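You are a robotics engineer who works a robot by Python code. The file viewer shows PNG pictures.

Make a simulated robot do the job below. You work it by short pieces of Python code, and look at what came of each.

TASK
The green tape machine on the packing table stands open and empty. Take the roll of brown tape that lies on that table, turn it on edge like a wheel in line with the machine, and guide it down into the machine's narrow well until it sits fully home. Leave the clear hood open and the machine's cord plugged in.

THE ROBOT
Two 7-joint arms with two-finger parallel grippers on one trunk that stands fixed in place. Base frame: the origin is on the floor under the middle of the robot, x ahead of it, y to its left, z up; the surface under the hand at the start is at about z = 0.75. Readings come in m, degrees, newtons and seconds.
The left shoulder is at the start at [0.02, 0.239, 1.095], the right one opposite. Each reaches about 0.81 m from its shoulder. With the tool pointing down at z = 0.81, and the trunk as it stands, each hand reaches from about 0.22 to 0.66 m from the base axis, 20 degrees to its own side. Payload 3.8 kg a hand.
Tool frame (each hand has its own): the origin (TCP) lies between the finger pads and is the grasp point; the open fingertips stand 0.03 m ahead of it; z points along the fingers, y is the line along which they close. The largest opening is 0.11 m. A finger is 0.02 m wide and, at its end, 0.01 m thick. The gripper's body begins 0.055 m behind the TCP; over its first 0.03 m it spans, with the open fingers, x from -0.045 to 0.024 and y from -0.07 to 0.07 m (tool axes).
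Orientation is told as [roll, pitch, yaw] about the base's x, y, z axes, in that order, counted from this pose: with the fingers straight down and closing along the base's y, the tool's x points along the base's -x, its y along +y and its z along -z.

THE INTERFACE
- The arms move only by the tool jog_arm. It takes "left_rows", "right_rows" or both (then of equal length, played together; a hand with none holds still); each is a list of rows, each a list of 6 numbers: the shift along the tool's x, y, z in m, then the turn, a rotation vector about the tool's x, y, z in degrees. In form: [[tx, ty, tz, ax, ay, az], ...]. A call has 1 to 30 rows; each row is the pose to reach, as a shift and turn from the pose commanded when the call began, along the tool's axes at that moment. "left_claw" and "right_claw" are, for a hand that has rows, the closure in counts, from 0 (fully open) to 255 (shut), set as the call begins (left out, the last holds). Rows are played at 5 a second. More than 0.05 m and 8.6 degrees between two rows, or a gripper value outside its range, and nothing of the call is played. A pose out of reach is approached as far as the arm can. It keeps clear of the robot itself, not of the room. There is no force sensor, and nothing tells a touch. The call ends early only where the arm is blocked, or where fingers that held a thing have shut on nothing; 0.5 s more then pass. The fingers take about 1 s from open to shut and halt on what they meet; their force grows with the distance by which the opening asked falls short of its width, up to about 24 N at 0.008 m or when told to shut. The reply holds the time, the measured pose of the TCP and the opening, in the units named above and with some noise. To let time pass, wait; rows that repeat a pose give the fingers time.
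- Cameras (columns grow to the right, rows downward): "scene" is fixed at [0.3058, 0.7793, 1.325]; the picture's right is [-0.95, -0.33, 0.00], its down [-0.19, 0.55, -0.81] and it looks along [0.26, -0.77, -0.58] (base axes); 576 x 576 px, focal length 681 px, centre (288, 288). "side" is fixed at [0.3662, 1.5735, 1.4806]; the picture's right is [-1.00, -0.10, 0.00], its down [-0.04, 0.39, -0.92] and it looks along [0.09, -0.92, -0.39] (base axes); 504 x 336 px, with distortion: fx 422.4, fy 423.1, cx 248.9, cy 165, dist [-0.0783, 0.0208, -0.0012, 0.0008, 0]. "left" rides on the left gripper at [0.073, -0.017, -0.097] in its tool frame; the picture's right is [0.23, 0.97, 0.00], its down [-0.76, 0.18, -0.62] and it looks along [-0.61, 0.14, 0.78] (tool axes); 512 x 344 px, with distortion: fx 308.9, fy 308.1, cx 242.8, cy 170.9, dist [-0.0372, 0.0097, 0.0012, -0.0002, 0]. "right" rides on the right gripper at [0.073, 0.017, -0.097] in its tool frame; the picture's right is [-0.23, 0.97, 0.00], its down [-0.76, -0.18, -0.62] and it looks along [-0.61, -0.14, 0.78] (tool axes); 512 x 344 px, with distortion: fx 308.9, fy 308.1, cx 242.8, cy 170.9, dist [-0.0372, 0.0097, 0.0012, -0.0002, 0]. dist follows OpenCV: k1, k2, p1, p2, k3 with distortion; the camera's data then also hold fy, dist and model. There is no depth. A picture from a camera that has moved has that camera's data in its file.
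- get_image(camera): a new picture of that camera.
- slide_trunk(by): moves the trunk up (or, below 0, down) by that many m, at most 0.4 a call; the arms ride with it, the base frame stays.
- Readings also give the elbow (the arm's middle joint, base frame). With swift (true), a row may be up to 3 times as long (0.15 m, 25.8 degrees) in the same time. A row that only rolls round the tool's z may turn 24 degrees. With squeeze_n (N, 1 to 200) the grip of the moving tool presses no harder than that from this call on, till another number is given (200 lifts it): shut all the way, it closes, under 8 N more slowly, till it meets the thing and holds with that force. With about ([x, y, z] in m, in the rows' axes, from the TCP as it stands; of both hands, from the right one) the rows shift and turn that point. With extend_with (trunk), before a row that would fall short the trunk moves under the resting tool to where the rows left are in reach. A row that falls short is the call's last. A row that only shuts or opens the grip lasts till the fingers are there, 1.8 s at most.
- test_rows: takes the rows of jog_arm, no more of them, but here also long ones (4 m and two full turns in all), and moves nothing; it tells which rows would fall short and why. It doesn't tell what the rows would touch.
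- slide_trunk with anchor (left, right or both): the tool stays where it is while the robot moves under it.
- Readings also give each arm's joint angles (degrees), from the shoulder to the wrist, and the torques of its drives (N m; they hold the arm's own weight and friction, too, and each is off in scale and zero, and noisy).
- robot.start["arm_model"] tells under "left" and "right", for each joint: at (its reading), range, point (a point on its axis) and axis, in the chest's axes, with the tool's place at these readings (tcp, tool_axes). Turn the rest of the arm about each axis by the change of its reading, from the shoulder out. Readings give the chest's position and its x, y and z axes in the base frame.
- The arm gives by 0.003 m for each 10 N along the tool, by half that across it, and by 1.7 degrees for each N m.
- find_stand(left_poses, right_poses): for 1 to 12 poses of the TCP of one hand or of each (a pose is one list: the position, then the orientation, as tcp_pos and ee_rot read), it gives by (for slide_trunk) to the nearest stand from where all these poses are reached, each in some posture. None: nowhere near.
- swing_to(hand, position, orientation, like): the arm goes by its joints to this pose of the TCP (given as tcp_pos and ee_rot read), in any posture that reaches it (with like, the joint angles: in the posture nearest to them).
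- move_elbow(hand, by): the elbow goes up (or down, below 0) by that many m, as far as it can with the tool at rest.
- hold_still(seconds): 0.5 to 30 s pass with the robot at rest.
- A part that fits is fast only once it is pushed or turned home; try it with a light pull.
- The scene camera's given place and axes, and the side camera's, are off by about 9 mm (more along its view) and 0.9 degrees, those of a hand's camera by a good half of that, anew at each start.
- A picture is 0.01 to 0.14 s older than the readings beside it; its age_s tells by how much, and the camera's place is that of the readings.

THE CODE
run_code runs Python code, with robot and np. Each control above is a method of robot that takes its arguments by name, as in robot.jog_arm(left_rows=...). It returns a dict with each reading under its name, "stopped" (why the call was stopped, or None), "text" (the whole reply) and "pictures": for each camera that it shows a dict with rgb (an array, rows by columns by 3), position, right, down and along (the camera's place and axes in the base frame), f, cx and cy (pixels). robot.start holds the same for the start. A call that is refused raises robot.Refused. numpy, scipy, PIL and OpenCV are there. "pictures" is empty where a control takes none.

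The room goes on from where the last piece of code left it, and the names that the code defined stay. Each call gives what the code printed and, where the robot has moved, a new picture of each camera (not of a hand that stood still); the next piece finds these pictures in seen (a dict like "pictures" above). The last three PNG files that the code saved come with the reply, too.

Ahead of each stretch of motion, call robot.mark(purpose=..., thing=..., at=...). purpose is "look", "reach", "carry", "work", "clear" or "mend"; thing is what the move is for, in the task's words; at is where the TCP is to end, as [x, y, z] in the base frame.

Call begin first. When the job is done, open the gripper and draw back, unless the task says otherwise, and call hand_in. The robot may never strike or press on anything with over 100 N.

Request:
begin()

```text
The code runs in /workdir/runs/start0.
t: 0.0
left_tcp_pos: [0.4169, 0.3754, 1.0779]
left_ee_rot: [0.1, 0.1, 0.0]
left_opening: 0.1101
left_joint angles: [101.4, 63.1, -73.9, 97.6, -80.6, 115.2, -142.7]
left_joint torques: [13.72, -2.78, 6.64, 0.34, -0.04, -0.06, -0.13]
left_elbow: [0.1857, 0.5122, 1.1358]
right_tcp_pos: [0.4847, -0.0428, 1.0445]
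right_ee_rot: [0.0, 0.0, -0.1]
right_opening: 0.1102
right_joint angles: [98.3, 13.6, -76.8, 76.6, -85.4, 106.6, -115.3]
right_joint torques: [18.57, 1.1, 5.32, -0.12, -0.1, 0.0, 0.16]
right_elbow: [0.3372, -0.2851, 1.1485]
trunk travel left (down, up): [-0.191, 0.379]
chest position: [0.0, -0.0004, 1.0948]
chest axes: [[1.0, -0.0002, 0.0], [0.0002, 1.0, 0.0], [0.0, 0.0, 1.0]]
at 0 s; pictures: scene, right, left, side
```

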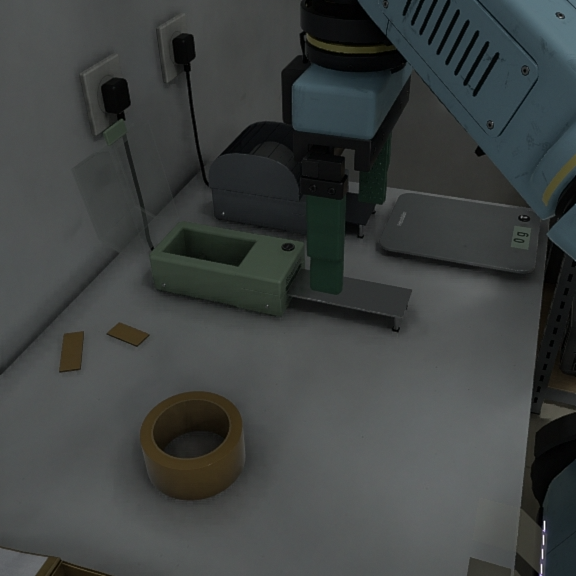

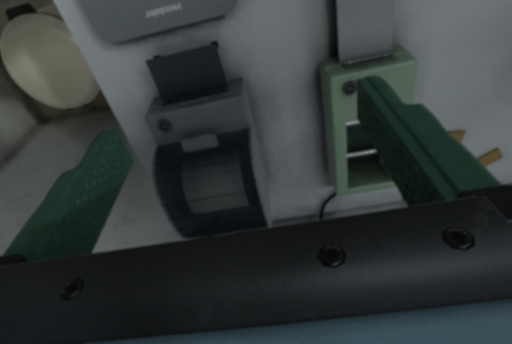

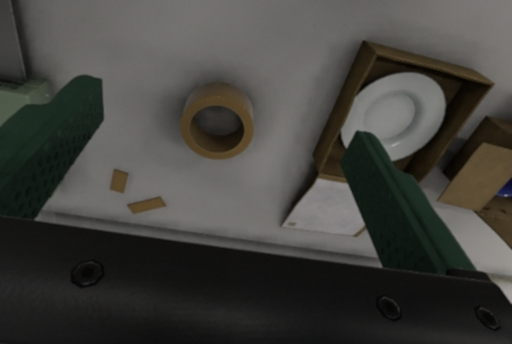

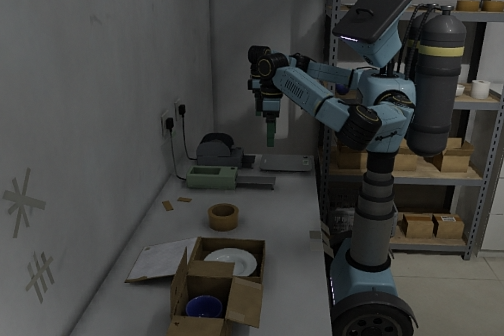

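```python
import cv2, json
from PIL import Image
S=robot.start
print(S.keys())
P=S['pictures']
for k,p in P.items():
    print(k,{a:(np.round(b,4).tolist() if not isinstance(b,str) else b) for a,b in p.items() if a!='rgb'})
print(S['arm_model'])
def crop(p,box,sc,name,g=1.0):
    im=p['rgb'][box[1]:box[3],box[0]:box[2]].astype(float)
    im=np.clip(im*g,0,255).astype(np.uint8)
    im=cv2.resize(im,None,fx=sc,fy=sc,interpolation=cv2.INTER_CUBIC)
    Image.fromarray(im).save(name)
crop(P['scene'],(60,130,330,340),4,'a.png',1.8)
crop(P['scene'],(120,370,270,520),6,'b.png',1.8)
crop(P['right'],(290,20,470,240),5,'c.png',1.8)
```

```text
dict_keys(['stopped', 'text', 't', 'left_tcp_pos', 'left_ee_rot', 'left_opening', 'left_joint angles', 'left_joint torques', 'left_elbow', 'right_tcp_pos', 'right_ee_rot', 'right_opening', 'right_joint angles', 'right_joint torques', 'right_elbow', 'trunk travel left (down, up)', 'chest position', 'chest axes', 'pictures', 'arm_model'])
scene {'position': [0.3058, 0.7793, 1.325], 'right': [-0.9457, -0.325, 0.0], 'down': [-0.1896, 0.5516, -0.8123], 'along': [0.264, -0.7682, -0.5833], 'f': 680.6, 'cx': 288.0, 'cy': 288.0, 'age_s': 0.088}
right {'position': [0.4106, -0.025, 1.1409], 'right': [0.2276, 0.9737, -0.0005], 'down': [0.7615, -0.1777, 0.6233], 'along': [0.6069, -0.1422, -0.7819], 'f': 308.9, 'cx': 242.8, 'cy': 170.9, 'fy': 308.1, 'dist': [-0.0372, 0.0097, 0.0012, -0.0002, 0.0], 'model': 'radial', 'age_s': 0.093}
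left {'position': [0.3435, 0.357, 1.1761], 'right': [-0.2271, 0.9739, 0.0008], 'down': [0.7613, 0.1771, 0.6237], 'along': [0.6073, 0.1422, -0.7817], 'f': 308.9, 'cx': 242.8, 'cy': 170.9, 'fy': 308.1, 'dist': [-0.0372, 0.0097, 0.0012, -0.0002, 0.0], 'model': 'radial', 'age_s': 0.085}
side {'position': [0.3662, 1.5735, 1.4806], 'right': [-0.9953, -0.0964, 0.0], 'down': [-0.0373, 0.3856, -0.9219], 'along': [0.0888, -0.9176, -0.3874], 'f': 422.4, 'cx': 248.9, 'cy': 165.0, 'fy': 423.1, 'dist': [-0.0783, 0.0208, -0.0012, 0.0008, 0.0], 'model': 'radial', 'age_s': 0.101}
{'left': {'at': [101.42, 63.12, -73.93, 97.58, -80.63, 115.16, -142.66], 'range': [[-66.0, 170.0], [-23.0, 147.0], [-147.0, 147.0], [2.0, 144.0], [-164.0, 164.0], [-115.0, 115.0], [-172.0, 172.0]], 'point': [[0.02, 0.1698, 0.0], [0.02, 0.2388, 0.0], [0.0629, 0.3251, 0.0087], [0.1861, 0.5135, 0.0419], [0.2707, 0.4857, 0.0868], [0.4164, 0.3748, 0.1729], [0.4164, 0.3747, 0.1179]], 'axis': [[0.0, -1.0, 0.0], [-0.198, 0.0, 0.9802], [-0.4432, -0.8919, -0.0896], [0.4323, -0.1252, -0.893], [-0.7199, 0.5484, -0.4254], [0.6061, 0.7954, -0.0004], [0.0001, 0.0005, 1.0]], 'slides': [False, False, False, False, False, False, False], 'tcp': [0.4164, 0.3747, -0.0171], 'tool_axes': [[-1.0, -0.0006, 0.0001], [-0.0006, 1.0, -0.0005], [-0.0001, -0.0005, -1.0]]}, 'right': {'at': [98.3, 13.57, -76.75, 76.57, -85.43, 106.58, -115.32], 'range': [[-66.0, 170.0], [-23.0, 147.0], [-147.0, 147.0], [2.0, 144.0], [-164.0, 164.0], [-115.0, 115.0], [-172.0, 172.0]], 'point': [[0.02, -0.1698, 0.0], [0.02, -0.2388, 0.0], [0.113, -0.2615, 0.0136], [0.3358, -0.2865, 0.0529], [0.4013, -0.2172, 0.0823], [0.4845, -0.042, 0.14], [0.4845, -0.042, 0.085]], 'axis': [[0.0, -1.0, 0.0], [0.1443, 0.0, -0.9895], [0.9619, -0.2346, 0.1403], [-0.1937, -0.2227, 0.9554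], [0.411, 0.8659, 0.2852], [-0.9034, 0.4288, 0.0002], [-0.0002, 0.0, -1.0]], 'slides': [False, False, False, False, False, False, False], 'tcp': [0.4845, -0.042, -0.05], 'tool_axes': [[-1.0, 0.0011, 0.0002], [0.0011, 1.0, 0.0], [-0.0002, 0.0, -1.0]]}}
at 0 s; pictures: a.png, b.png, c.png
```

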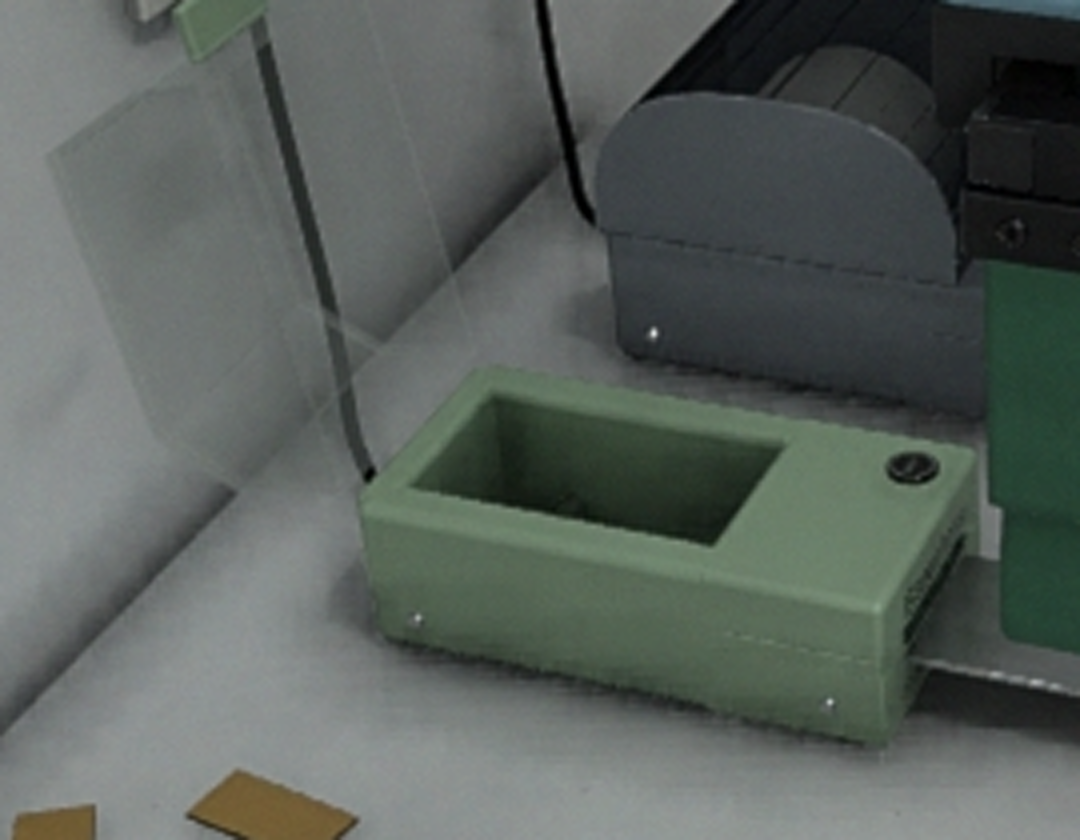

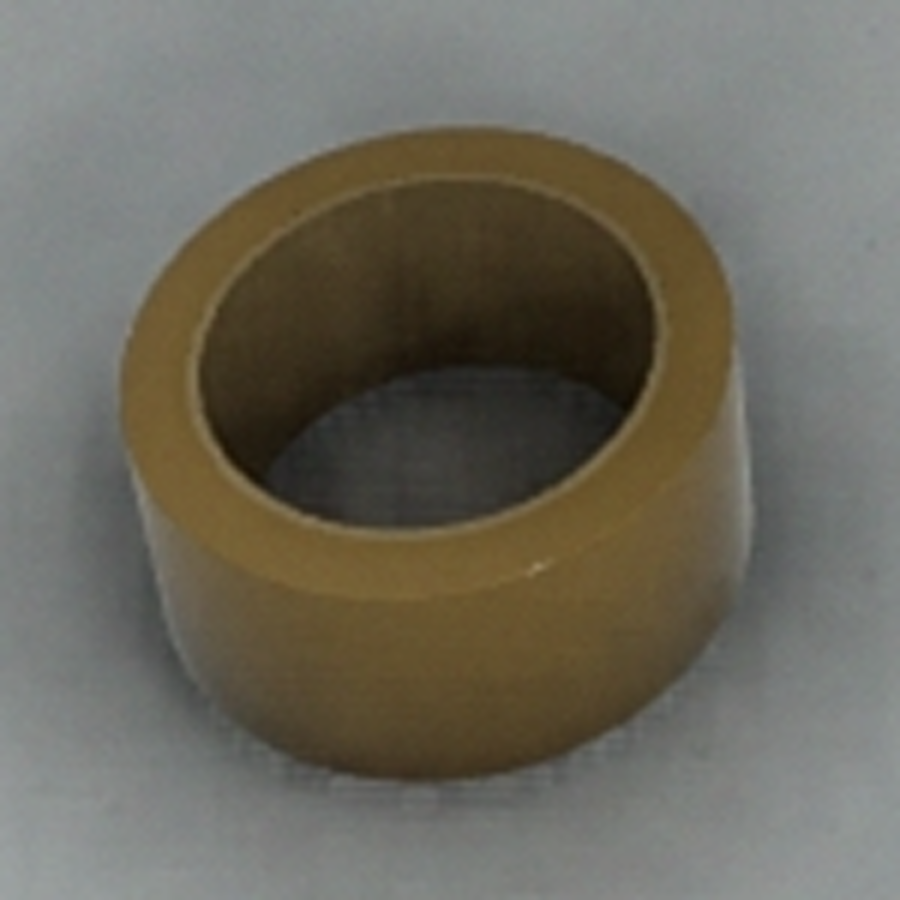

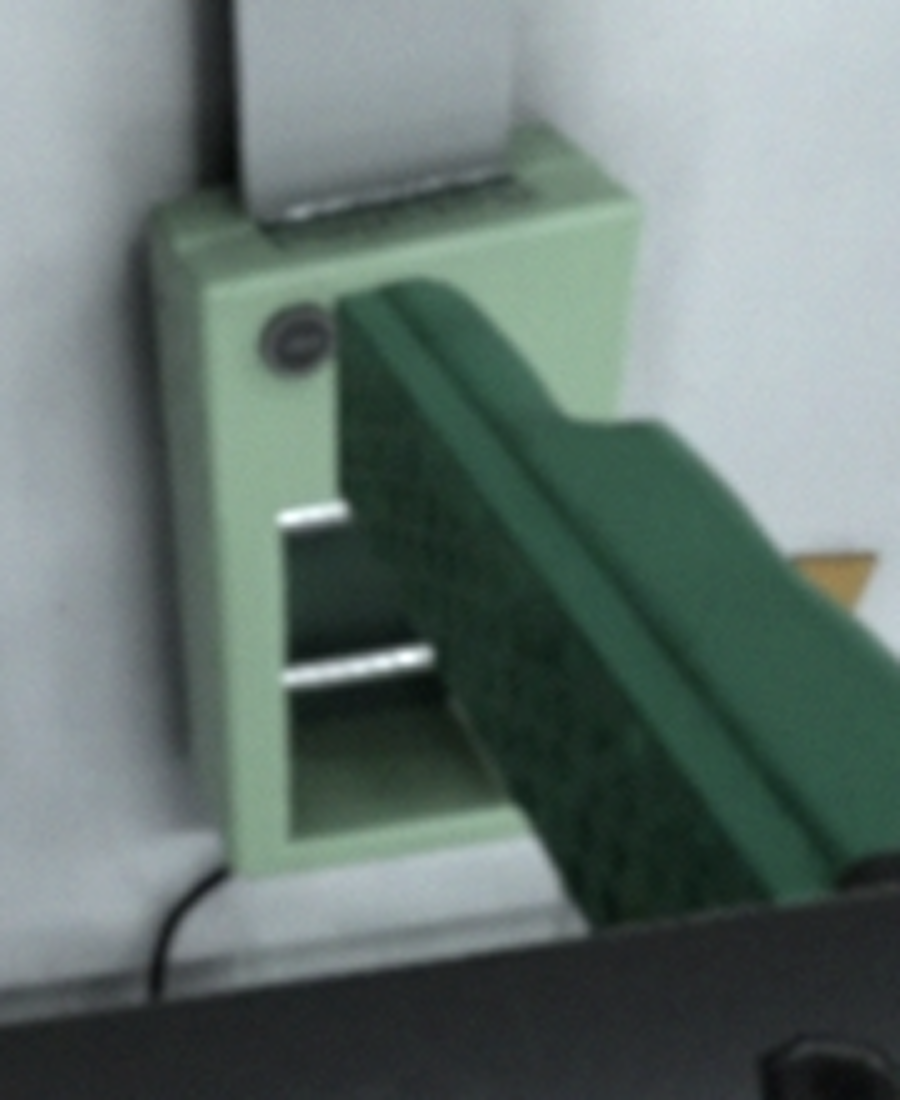

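```python
from scipy.spatial.transform import Rotation as Rot
from scipy.optimize import least_squares
def Kd(p):
    K=np.array([[p['f'],0,p['cx']],[0,p.get('fy',p['f']),p['cy']],[0,0,1.]])
    return K,np.array(p.get('dist',[0,0,0,0,0]),float)
def Rc(p): return np.array([p['right'],p['down'],p['along']],float)
def ray(p,uv):
    K,d=Kd(p); n=cv2.undistortPoints(np.array([[uv]],float),K,d)[0,0]
    v=Rc(p).T@np.array([n[0],n[1],1]); return np.array(p['position'],float),v/np.linalg.norm(v)
def onz(p,uv,z):
    o,v=ray(p,uv); return o+v*(z-o[2])/v[2]
def proj(p,X):
    X=np.atleast_2d(np.array(X,float)); K,d=Kd(p)
    c=(X-np.array(p['position']))@Rc(p).T
    return cv2.projectPoints(c,np.zeros(3),np.zeros(3),K,d)[0][:,0]
def tri(*obs):
    A=np.zeros((3,3));b=np.zeros(3);rs=[]
    for p,uv in obs:
        o,v=ray(p,uv);M=np.eye(3)-np.outer(v,v);A+=M;b+=M@o;rs.append((o,M))
    X=np.linalg.solve(A,b); return X,[np.linalg.norm(M@(X-o)) for o,M in rs]
np.set_printoptions(precision=4,suppress=True)
def A(u,v): return (60+(u+.5)/4-.5,130+(v+.5)/4-.5)
def C(u,v): return (290+(u+.5)/5-.5,20+(v+.5)/5-.5)
prs={'button':(A(912,467),C(297,343)),'frontL top':(A(880,607),C(640,207)),'frontR top':(A(975,452),C(207,293)),
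'well backR':(A(494,392),C(290,841)),'well frontR':(A(787,445),C(279,510)),'backR top':(A(482,367),C(235,875)),'frontL bottom':(A(884,748),C(540,122))}
for k,(a,c) in prs.items(): print(k,*tri((P['scene'],a),(P['right'],c)))
crop(P['left'],(160,65,280,175),8,'a.png',1.8)
crop(P['side'],(150,100,300,240),7,'b.png',1.8)
crop(P['left'],(0,50,200,230),5,'c.png',1.8)
```

```text
button [0.5588 0.0513 0.8416] [np.float64(0.0025125087270507856), np.float64(0.0025125087270507604)]
frontL top [0.5467 0.1209 0.8343] [np.float64(0.0037998632034235247), np.float64(0.003799863203423338)]
frontR top [0.5432 0.0339 0.8409] [np.float64(0.003458768720264608), np.float64(0.003458768720264809)]
well backR [0.7103 0.0486 0.8361] [np.float64(0.0026300214570931213), np.float64(0.0026300214570932276)]
well frontR [0.6028 0.0477 0.8378] [np.float64(0.00019021967772155335), np.float64(0.00019021967772176287)]
backR top [0.7217 0.0339 0.8352] [np.float64(0.00350579772984663), np.float64(0.003505797729846781)]
frontL bottom [0.5458 0.1225 0.7795] [np.float64(0.004368126436807979), np.float64(0.004368126436808271)]
at 0 s; pictures: a.png, b.png, c.png
```

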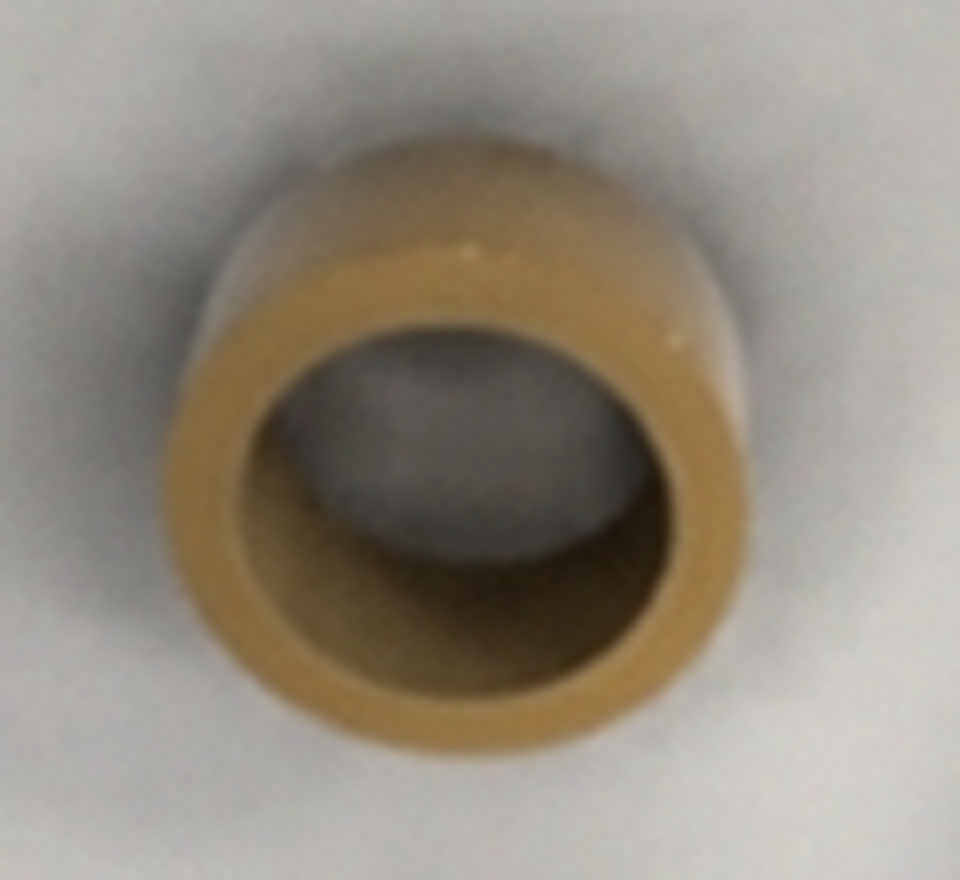

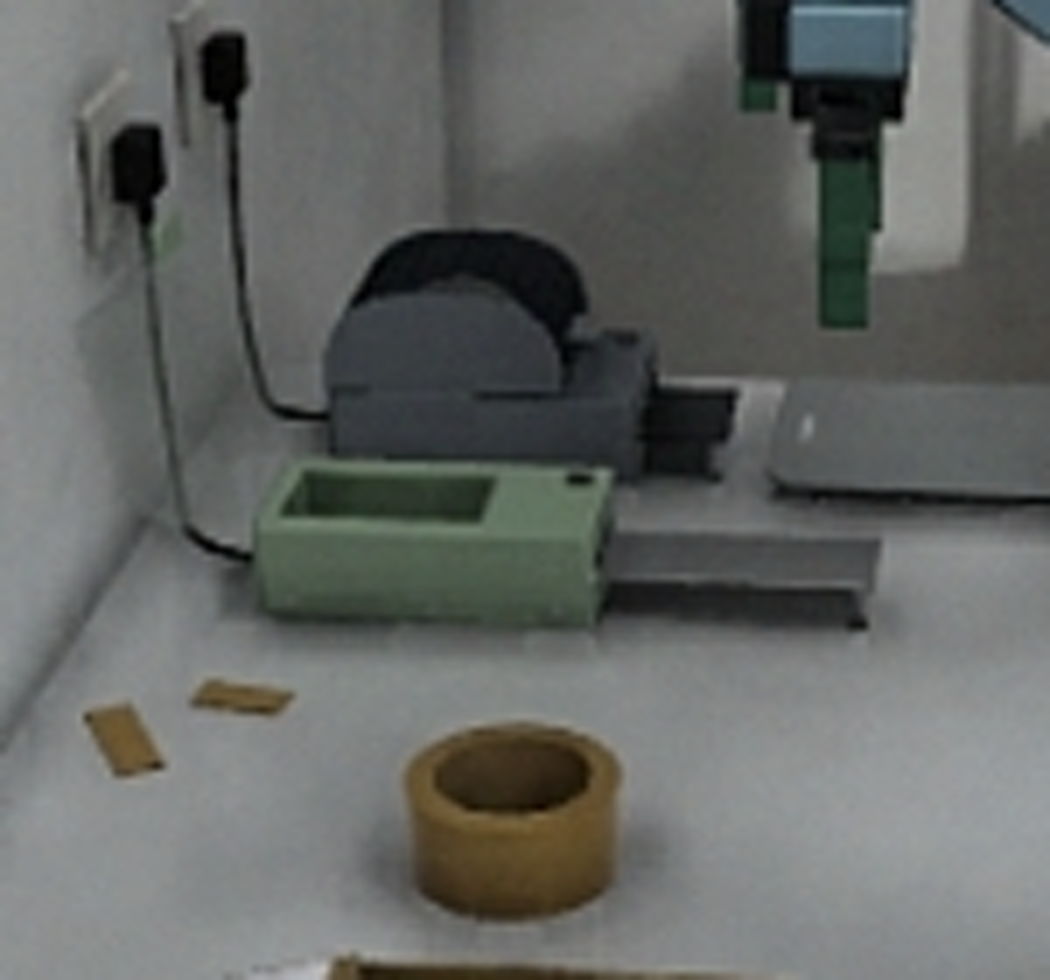

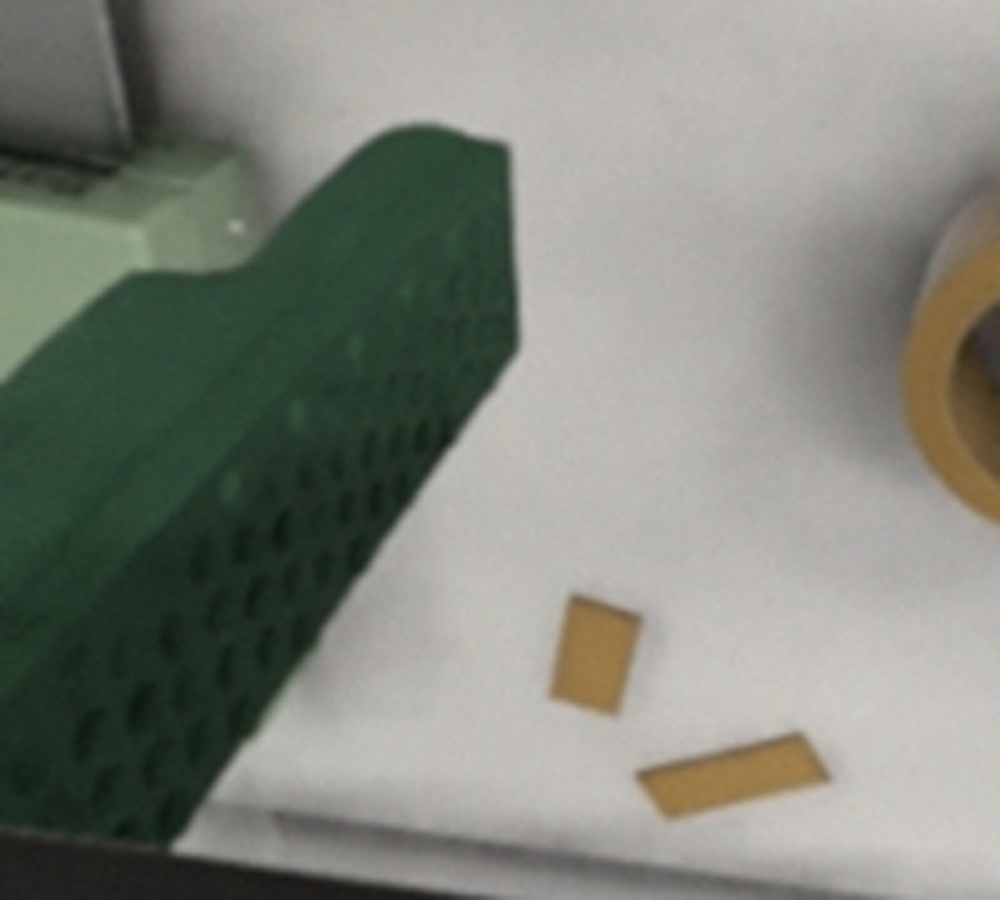

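```python
crop(P['scene'],(45,305,165,385),8,'a.png',1.8)
crop(P['scene'],(270,130,430,345),5,'b.png',2.2)
crop(P['right'],(420,110,512,190),10,'c.png',1.8)
```

```text
at 0 s; pictures: a.png, b.png, c.png
```

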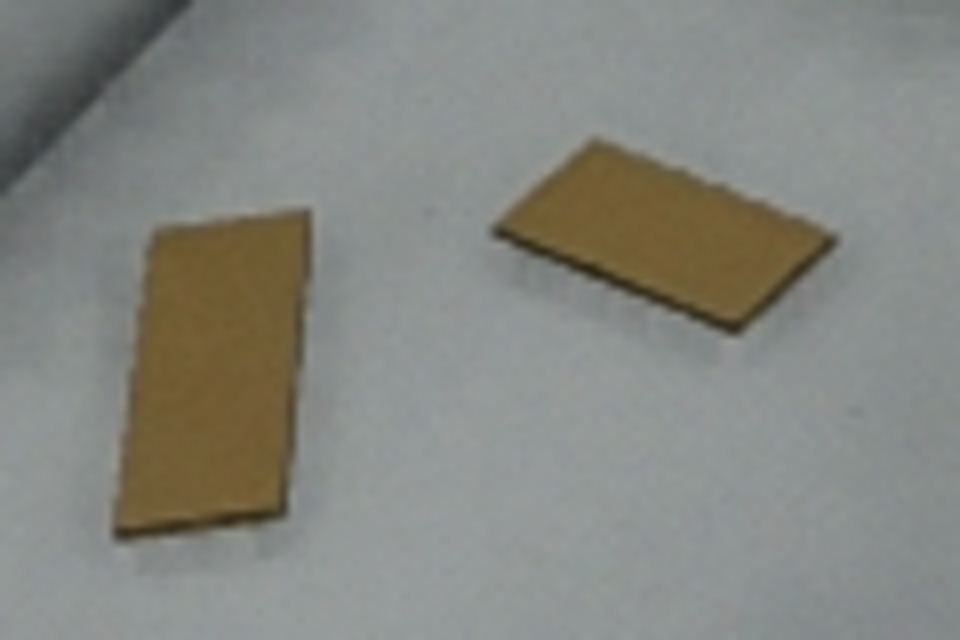

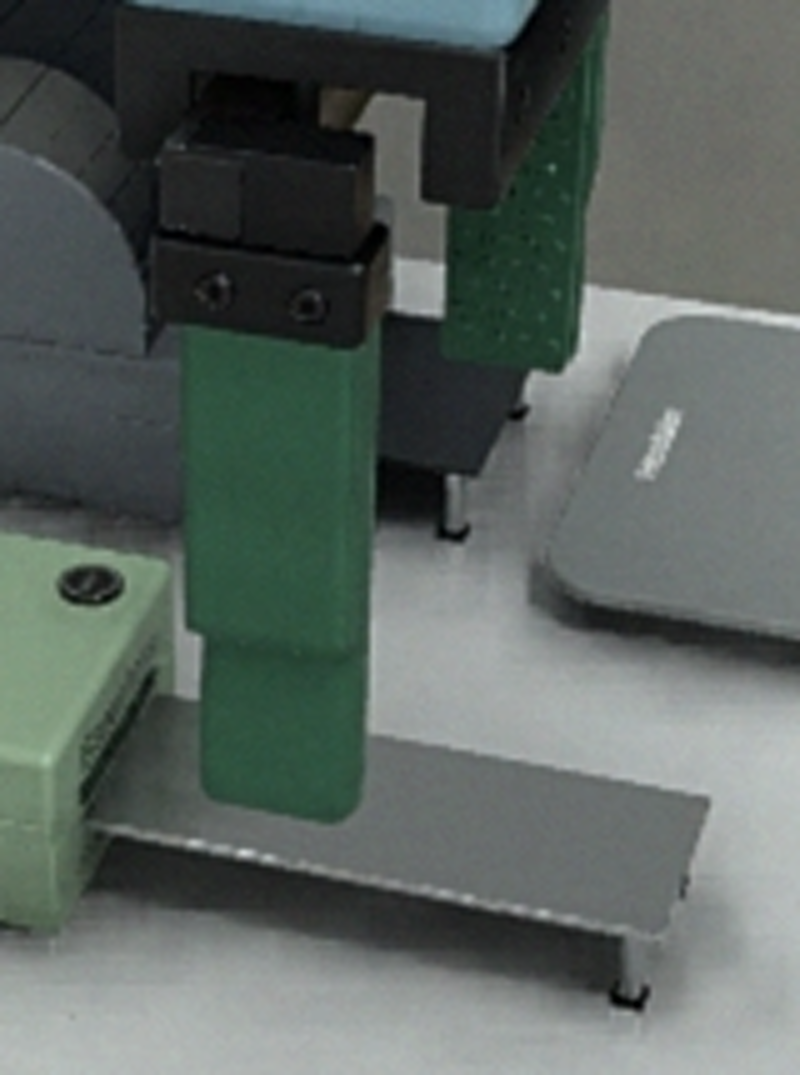

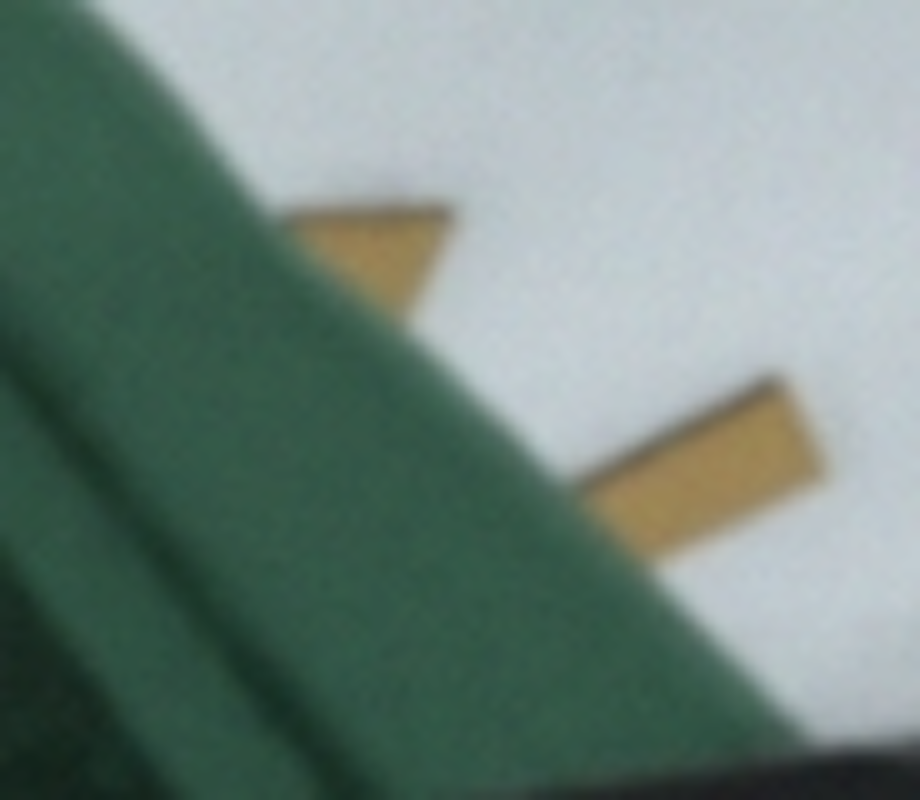

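```python
R0=np.diag([-1.,1,-1])
def toolR(rpy): return Rot.from_euler('xyz',rpy,degrees=True).as_matrix()@R0
def rpyof(R): return Rot.from_matrix(R@R0.T).as_euler('xyz',degrees=True)
def cr(x0,y0,s): return lambda u,v:(x0+(u+.5)/s-.5,y0+(v+.5)/s-.5)
def adj(p,d):
    q=dict(p); R=Rc(p); 
    U,_,Vt=np.linalg.svd(R); R=U@Vt
    q['position']=np.array(p['position'])+R.T@d[:3]
    R2=Rot.from_rotvec(d[3:]).as_matrix()@R
    q['right'],q['down'],q['along']=R2; return q
tl=np.array(S['left_tcp_pos']);Rl=toolR(S['left_ee_rot'])
tr=np.array(S['right_tcp_pos']);Rr=toolR(S['right_ee_rot'])
tips=np.array([[.01,-.055,.03],[-.01,-.055,.03],[.01,.055,.03],[-.01,.055,.03]])
print(proj(P['left'],tl+tips@Rl.T)); print(cr(0,50,5)(510,147),cr(0,50,5)(520,345))
print(proj(P['scene'],tl+tips@Rl.T)); print(cr(270,130,5)(560,372),cr(270,130,5)(445,360))
print(proj(P['right'],tr+tips@Rr.T)); print(C(337,297),C(340,480))
crop(P['left'],(320,110,440,220),8,'a.png',1.8)
crop(P['right'],(60,0,280,250),4,'b.png',1.8)
crop(P['scene'],(360,170,560,290),5,'c.png',1.8)
```

```text
[[127.9112  83.4672]
 [127.7064 122.5268]
 [360.2866 132.6417]
 [342.9902 164.376 ]]
(101.6, 79.0) (103.6, 118.6)
[[355.4065 228.7203]
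 [331.1818 224.6054]
 [314.5758 308.0095]
 [286.3788 302.2296]]
(381.6, 204.0) (358.6, 201.6)
[[126.1083 135.5451]
 [143.4141 167.3424]
 [360.4534  86.8132]
 [360.3981 125.935 ]]
(357.0, 79.0) (357.6, 115.6)
at 0 s; pictures: a.png, b.png, c.png
```

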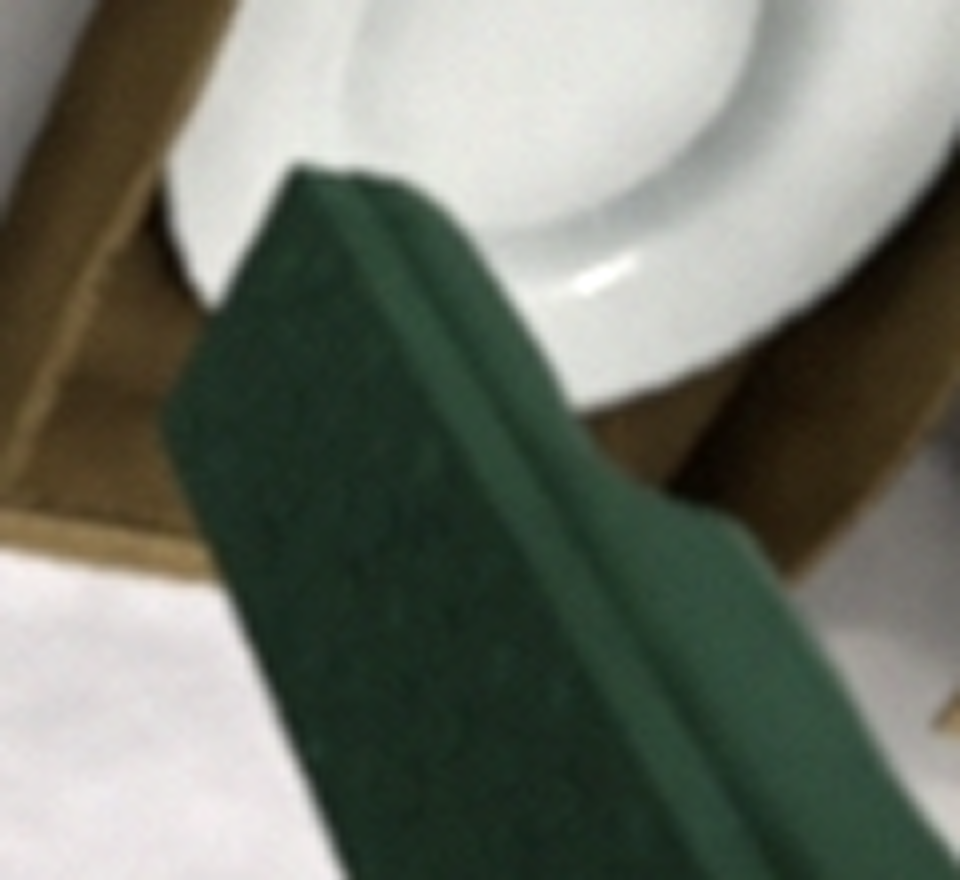

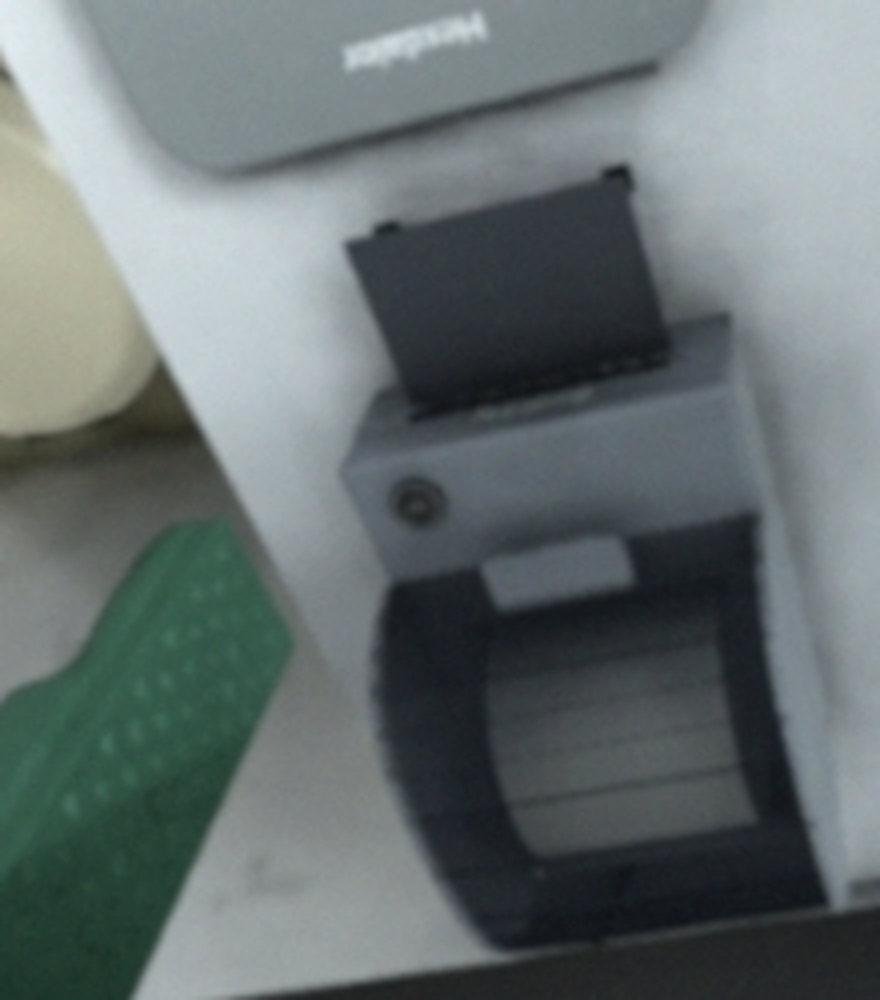

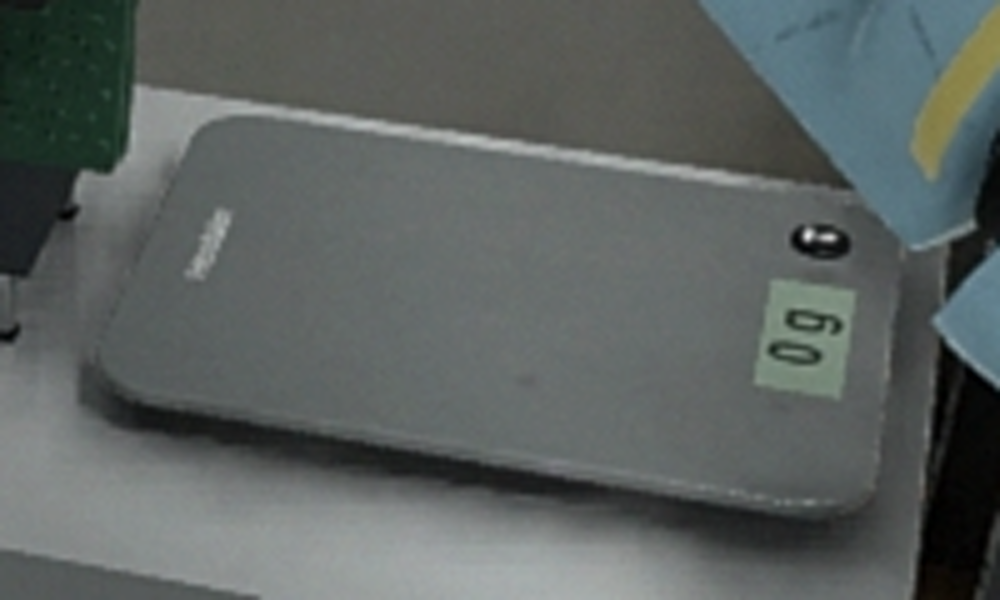

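```python
sA=cr(45,305,8); sB=cr(270,130,5); sC=cr(360,170,5); sR=cr(120,370,6)
lC=cr(0,50,5); lA=cr(320,110,8); lR=cr(160,65,8)
rA=cr(420,110,10); rB=cr(60,0,4); dB=cr(150,100,7)
views={'scene':('scene',P['scene']),'side':('side',P['side']),'l0':('left',P['left']),'r0':('right',P['right'])}
# free points
obs={
 's1a':{'scene':sA(838,235),'l0':lC(573,598),'side':dB(296,690)},
 's1b':{'scene':sA(736,324),'l0':lC(642,617),'r0':rA(456,216),'side':dB(277,714)},
 's1c':{'scene':sA(493,228),'l0':lC(617,717),'side':dB(189,705)},
 's1d':{'scene':sA(595,137),'l0':lC(549,697),'side':dB(210,680)},
 's2a':{'scene':sA(309,208),'l0':lC(636,776),'side':dB(131,704)},
 's2b':{'scene':sA(283,507),'l0':lC(803,736),'r0':rA(783,381),'side':dB(164,767)},
 's2c':{'scene':sA(114,528),'l0':lC(832,779),'r0':rA(834,477),'side':dB(118,776)},
 's2d':{'scene':sA(152,229),'l0':lC(668,821),'side':dB(83,713)},
 'button':{'scene':A(912,465),'r0':C(297,343),'side':dB(579,479)},
 'FLt':{'scene':A(880,607),'r0':C(638,207),'l0':lC(142,233),'side':dB(591,539)},
 'FRt':{'scene':A(975,452),'r0':C(209,293),'side':dB(612,470)},
 'wBR':{'scene':A(494,392),'r0':C(290,841),'side':dB(303,472)},
 'wFR':{'scene':A(787,445),'side':dB(496,476)},
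 'wFL':{'scene':A(716,547),'side':dB(483,522)},
 'wBL':{'scene':A(409,487),'side':dB(279,517)},
 'screwF':{'scene':A(829,705),'l0':lC(237,226)},
 'logo':{'scene':sC(208,244),'r0':rB(416,42),'side':dB(806,427)},
 'foot1':{'scene':sB(453,533),'r0':rB(618,178)},
 'foot2':{'scene':sB(516,411),'r0':rB(388,233)},
 'foot3':{'scene':sB(630,997),'side':dB(857,623)},
}
known=[('l0',tl+Rl@tips[0],lC(510,147)),('l0',tl+Rl@tips[1],lC(520,347)),('l0',tl+Rl@tips[2],lA(297,163)),('l0',tl+Rl@tips[3],lA(158,420)),
('r0',tr+Rr@tips[0],rB(226,519)),('r0',tr+Rr@tips[1],rB(294,642)),('r0',tr+Rr@tips[2],C(337,297)),('r0',tr+Rr@tips[3],C(340,485)),
('scene',tl+Rl@tips[0],sB(562,373)),('scene',tl+Rl@tips[1],sB(442,358))]
circ=[('scene','o',1,[sR(*a) for a in [(120,400),(160,275),(290,165),(460,125),(620,165),(715,255),(735,330),(690,455),(538,568),(380,600),(220,560),(140,470)]]),
('scene','i',1,[sR(*a) for a in [(198,375),(250,258),(450,178),(600,222),(657,325),(600,450),(400,530),(250,478)]]),
('scene','o',0,[sR(*a) for a in [(420,780),(280,750),(570,750),(680,675)]]),
('scene','i',0,[sR(*a) for a in [(480,366),(350,397),(590,390)]]),
('l0','o',1,[lR(*a) for a in [(163,495),(250,315),(450,243),(670,335),(750,510),(670,680),(465,758),(250,675)]]),
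('l0','i',1,[lR(*a) for a in [(240,500),(450,326),(675,510),(465,697),(305,372),(615,385)]]),
('l0','o',0,[lR(*a) for a in [(460,132),(340,160),(590,162)]]),
('l0','i',0,[lR(*a) for a in [(480,566),(380,545),(580,540)]]),
('side','o',1,[dB(*a) for a in [(404,778),(515,724),(622,775)]]),
('side','o',0,[dB(*a) for a in [(515,917)]]),
]
cams=['scene','side','left','right']
def solveBA(obs,known,circ,verbose=True,zt_sig=0.01):
    names=list(obs)
    X0=[tri(*[(views[v][1],uv) for v,uv in obs[n].items()])[0] for n in names]
    x0=np.concatenate([np.zeros(24),[0.75,0.55,0.36,0.05,0.038,0.048],np.ravel(X0)])
    def f(x):
        D={c:x[6*i:6*i+6] for i,c in enumerate(cams)}
        V={v:adj(p,D[c]) for v,(c,p) in views.items()}
        zt,cx,cy,Ro,Ri,h=x[24:30]; X=dict(zip(names,x[30:].reshape(-1,3)))
        r=[]
        for c in cams:
            k=1 if c in('scene','side') else .6
            r+=list(D[c]/(k*np.array([.007,.007,.014,.012,.012,.012])))
        r.append((zt-.75)/zt_sig)
        for n in names:
            for v,uv in obs[n].items(): r+=list((proj(V[v],X[n])[0]-uv)/.6)
            if n[:2] in('s1','s2'): r.append((X[n][2]-zt-.0015)/.0004)
        for v,Xk,uv in known: r+=list((proj(V[v],Xk)[0]-uv)/2.)
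        for v,io,top,pts in circ:
            for uv in pts:
                q=onz(V[v],uv,zt+h*top); r.append((np.hypot(q[0]-cx,q[1]-cy)-(Ro if io=='o' else Ri))/(.0008 if v!='side' else .003))
        return np.array(r)
    s=least_squares(f,x0,loss='soft_l1',x_scale=.01)
    x=s.x; sd=np.sqrt(np.diag(np.linalg.inv(s.jac.T@s.jac)))
    D={c:x[6*i:6*i+6] for i,c in enumerate(cams)}; X=dict(zip(names,x[30:].reshape(-1,3)))
    if verbose:
        print('rms',np.sqrt(np.mean(s.fun**2)),np.abs(s.fun).max())
        for c in cams: print(c,D[c][:3]*1000,np.degrees(D[c][3:]))
        print('table,roll',x[24:30],sd[24:30])
        for i,n in enumerate(names): print(n,X[n],sd[30+3*i:33+3*i])
        for v,Xk,uv in known: print(v,proj(adj(views[v][1],D[views[v][0]]),Xk)[0]-uv)
    return D,x[24:30],X
D,roll,X=solveBA(obs,known,circ)
```

```text
rms 0.49161360198309734 2.1817729863148556
scene [-7.9452  3.1048 12.7241] [ 1.5001  1.3079 -0.4335]
side [-0.1254  3.6655 -3.9787] [ 0.4783  0.1245 -0.2626]
left [ 5.9914  0.7055 11.2127] [-0.3771  0.0438 -0.457 ]
right [2.9996 2.4246 4.3744] [ 0.1337 -0.112   0.2379]
table,roll [0.7481 0.5715 0.3796 0.0509 0.0378 0.0474] [0.0029 0.0017 0.0014 0.0004 0.0003 0.0007]
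s1a [0.7136 0.2221 0.7497] [0.0027 0.002  0.0029]
s1b [0.7182 0.2457 0.7496] [0.0027 0.0018 0.0029]
s1c [0.7673 0.2372 0.7495] [0.0031 0.0022 0.0029]
s1d [0.7631 0.2126 0.7496] [0.003  0.0021 0.0029]
s2a [0.7975 0.2431 0.7496] [0.0033 0.0021 0.0029]
s2b [0.7625 0.3036 0.7495] [0.003  0.0019 0.0029]
s2c [0.7835 0.3161 0.7497] [0.0032 0.002  0.003 ]
s2d [0.8191 0.2552 0.7496] [0.0035 0.0022 0.0029]
button [0.5828 0.0616 0.809 ] [0.0018 0.0013 0.0023]
FLt [0.5678 0.1361 0.8058] [0.0016 0.0014 0.0021]
FRt [0.5673 0.0431 0.8063] [0.0017 0.0012 0.0024]
wBR [0.7412 0.0582 0.8051] [0.0027 0.0016 0.0026]
wFR [0.63   0.0577 0.8054] [0.0041 0.0085 0.0063]
wFL [0.6273 0.1251 0.8086] [0.0037 0.0068 0.0056]
wBL [0.7425 0.1191 0.8039] [0.0045 0.0061 0.005 ]
screwF [0.5854 0.1375 0.7635] [0.0024 0.0028 0.0036]
logo [ 0.4657 -0.1245  0.7662] [0.0018 0.002  0.0035]
foot1 [ 0.5184 -0.0832  0.7485] [0.002  0.0018 0.0034]
foot2 [ 0.5178 -0.1583  0.7492] [0.0022 0.0026 0.004 ]
foot3 [0.4203 0.113  0.749 ] [0.002  0.009  0.0079]
l0 [ 0.9685 -1.6733]
l0 [1.1596 1.2159]
l0 [-0.3276 -0.8573]
l0 [-0.8998  1.6325]
r0 [-0.4103 -1.3135]
r0 [1.0024 1.1713]
r0 [ 0.0385 -1.0489]
r0 [-0.5288  2.4093]
scene [0.7535 0.1742]
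scene [-0.3855 -0.7651]
at 0 s; pictures: none, as the robot has not moved
```

```python
V={v:adj(p,D[c]) for v,(c,p) in views.items()}
for n in ['wBR','wFR','wFL','wBL','FLt','FRt']: print(n,onz(V['scene'],obs[n]['scene'],0.806))
print('r0 well edge',onz(V['r0'],C(279,510),.806),onz(V['r0'],C(290,841),.806))
for z in (.755,.76,.765,.77): print(z,'rollers',onz(V['r0'],C(315,515),z),onz(V['r0'],C(360,667),z), onz(V['scene'],A(570,500),z))
tab,e=tri((V['scene'],(115,131)),(V['side'],dB(166,236)));print('hood tab',tab,e)
def ony(p,uv,y):
    o,v=ray(p,uv); return o+v*(y-o[1])/v[1]
print('tab',ony(V['scene'],(115,131),.0895))
for uv in [(48,155),(155,435),(200,62)]: print('hood near',ony(V['scene'],A(*uv),.136))
for uv in [(370,10),(470,330)]: print('hood far',ony(V['scene'],A(*uv),.043))
print('wall',onz(V['scene'],(0,374),.749),onz(V['scene'],(200,172),.749))
print('box', [onz(V['l0'],uv,.80) for uv in [(363,41),(313,158),(493,84),(282,226)]])
print('box tri',tri((V['l0'],(363,41)),(V['side'],(265,240))),tri((V['l0'],(282,226)),(V['side'],(145,247))),tri((V['l0'],(316,168)),(V['side'],(198,237))))
for phi in (0,15,25,30,35,45):
    Rg=Rot.from_euler('y',-phi,degrees=True).as_matrix()@R0
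    Rf=Rot.from_euler('x',-90,degrees=True).as_matrix()@Rg
    poses=[[.5715,.335,.797,*rpyof(Rg)],[.685,.114,.92,*rpyof(Rf)],[.685,.114,.85,*rpyof(Rf)]]
    r=robot.find_stand(left_poses=[list(map(float,p)) for p in poses])
    print(phi,Rf[:,2],r['text'])
crop(P['scene'],(150,215,270,285),9,'a.png',3)
crop(P['scene'],(55,60,215,280),5,'b.png',2.4)
```

```text
wBR [0.7406 0.0591 0.806 ]
wFR [0.6295 0.0587 0.806 ]
wFL [0.6289 0.1217 0.806 ]
wBL [0.7407 0.1219 0.806 ]
FLt [0.5671 0.1357 0.806 ]
FRt [0.5671 0.0429 0.806 ]
r0 well edge [0.6277 0.0572 0.806 ] [0.74  0.058 0.806]
0.755 rollers [0.664  0.0795 0.755 ] [0.7214 0.0926 0.755 ] [0.7228 0.0457 0.755 ]
0.76 rollers [0.6608 0.0782 0.76  ] [0.7174 0.0911 0.76  ] [0.7192 0.0522 0.76  ]
0.765 rollers [0.6576 0.0769 0.765 ] [0.7135 0.0896 0.765 ] [0.7156 0.0587 0.765 ]
0.77 rollers [0.6543 0.0755 0.77  ] [0.7095 0.0881 0.77  ] [0.7119 0.0652 0.77  ]
hood tab [0.8032 0.0888 0.9559] [np.float64(4.2092070945832416e-05), np.float64(4.209207094586187e-05)]
tab [0.8027 0.0895 0.9563]
hood near [0.845 0.136 0.92 ]
hood near [0.8279 0.136  0.8179]
hood near [0.781 0.136 0.961]
hood far [0.778  0.043  0.9381]
hood far [0.7566 0.043  0.8192]
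wall [0.8482 0.3428 0.749 ] [ 0.8442 -0.1984  0.749 ]
box [array([0.4153, 0.5232, 0.8   ]), array([0.5854, 0.5258, 0.8   ]), array([0.4249, 0.7093, 0.8   ]), array([0.7376, 0.5253, 0.8   ])]
box tri (array([0.4207, 0.529 , 0.7866]), [np.float64(0.0029895628610780937), np.float64(0.002989562861077945)]) (array([0.7869, 0.5463, 0.7517]), [np.float64(0.0011689992146591006), np.float64(0.0011689992146590592)]) (array([0.6158, 0.542 , 0.7906]), [np.float64(0.006120592415413998), np.float64(0.006120592415414049)])
0 [ 0. -1. -0.] by: None
15 [ 0.2588 -0.9659 -0.    ] by: None
25 [ 0.4226 -0.9063 -0.    ] by: None
30 [ 0.5   -0.866 -0.   ] by: -0.1
35 [ 0.5736 -0.8192 -0.    ] by: -0.1
45 [ 0.7071 -0.7071 -0.    ] by: -0.1
at 0 s; pictures: scene, side, a.png, b.png
```

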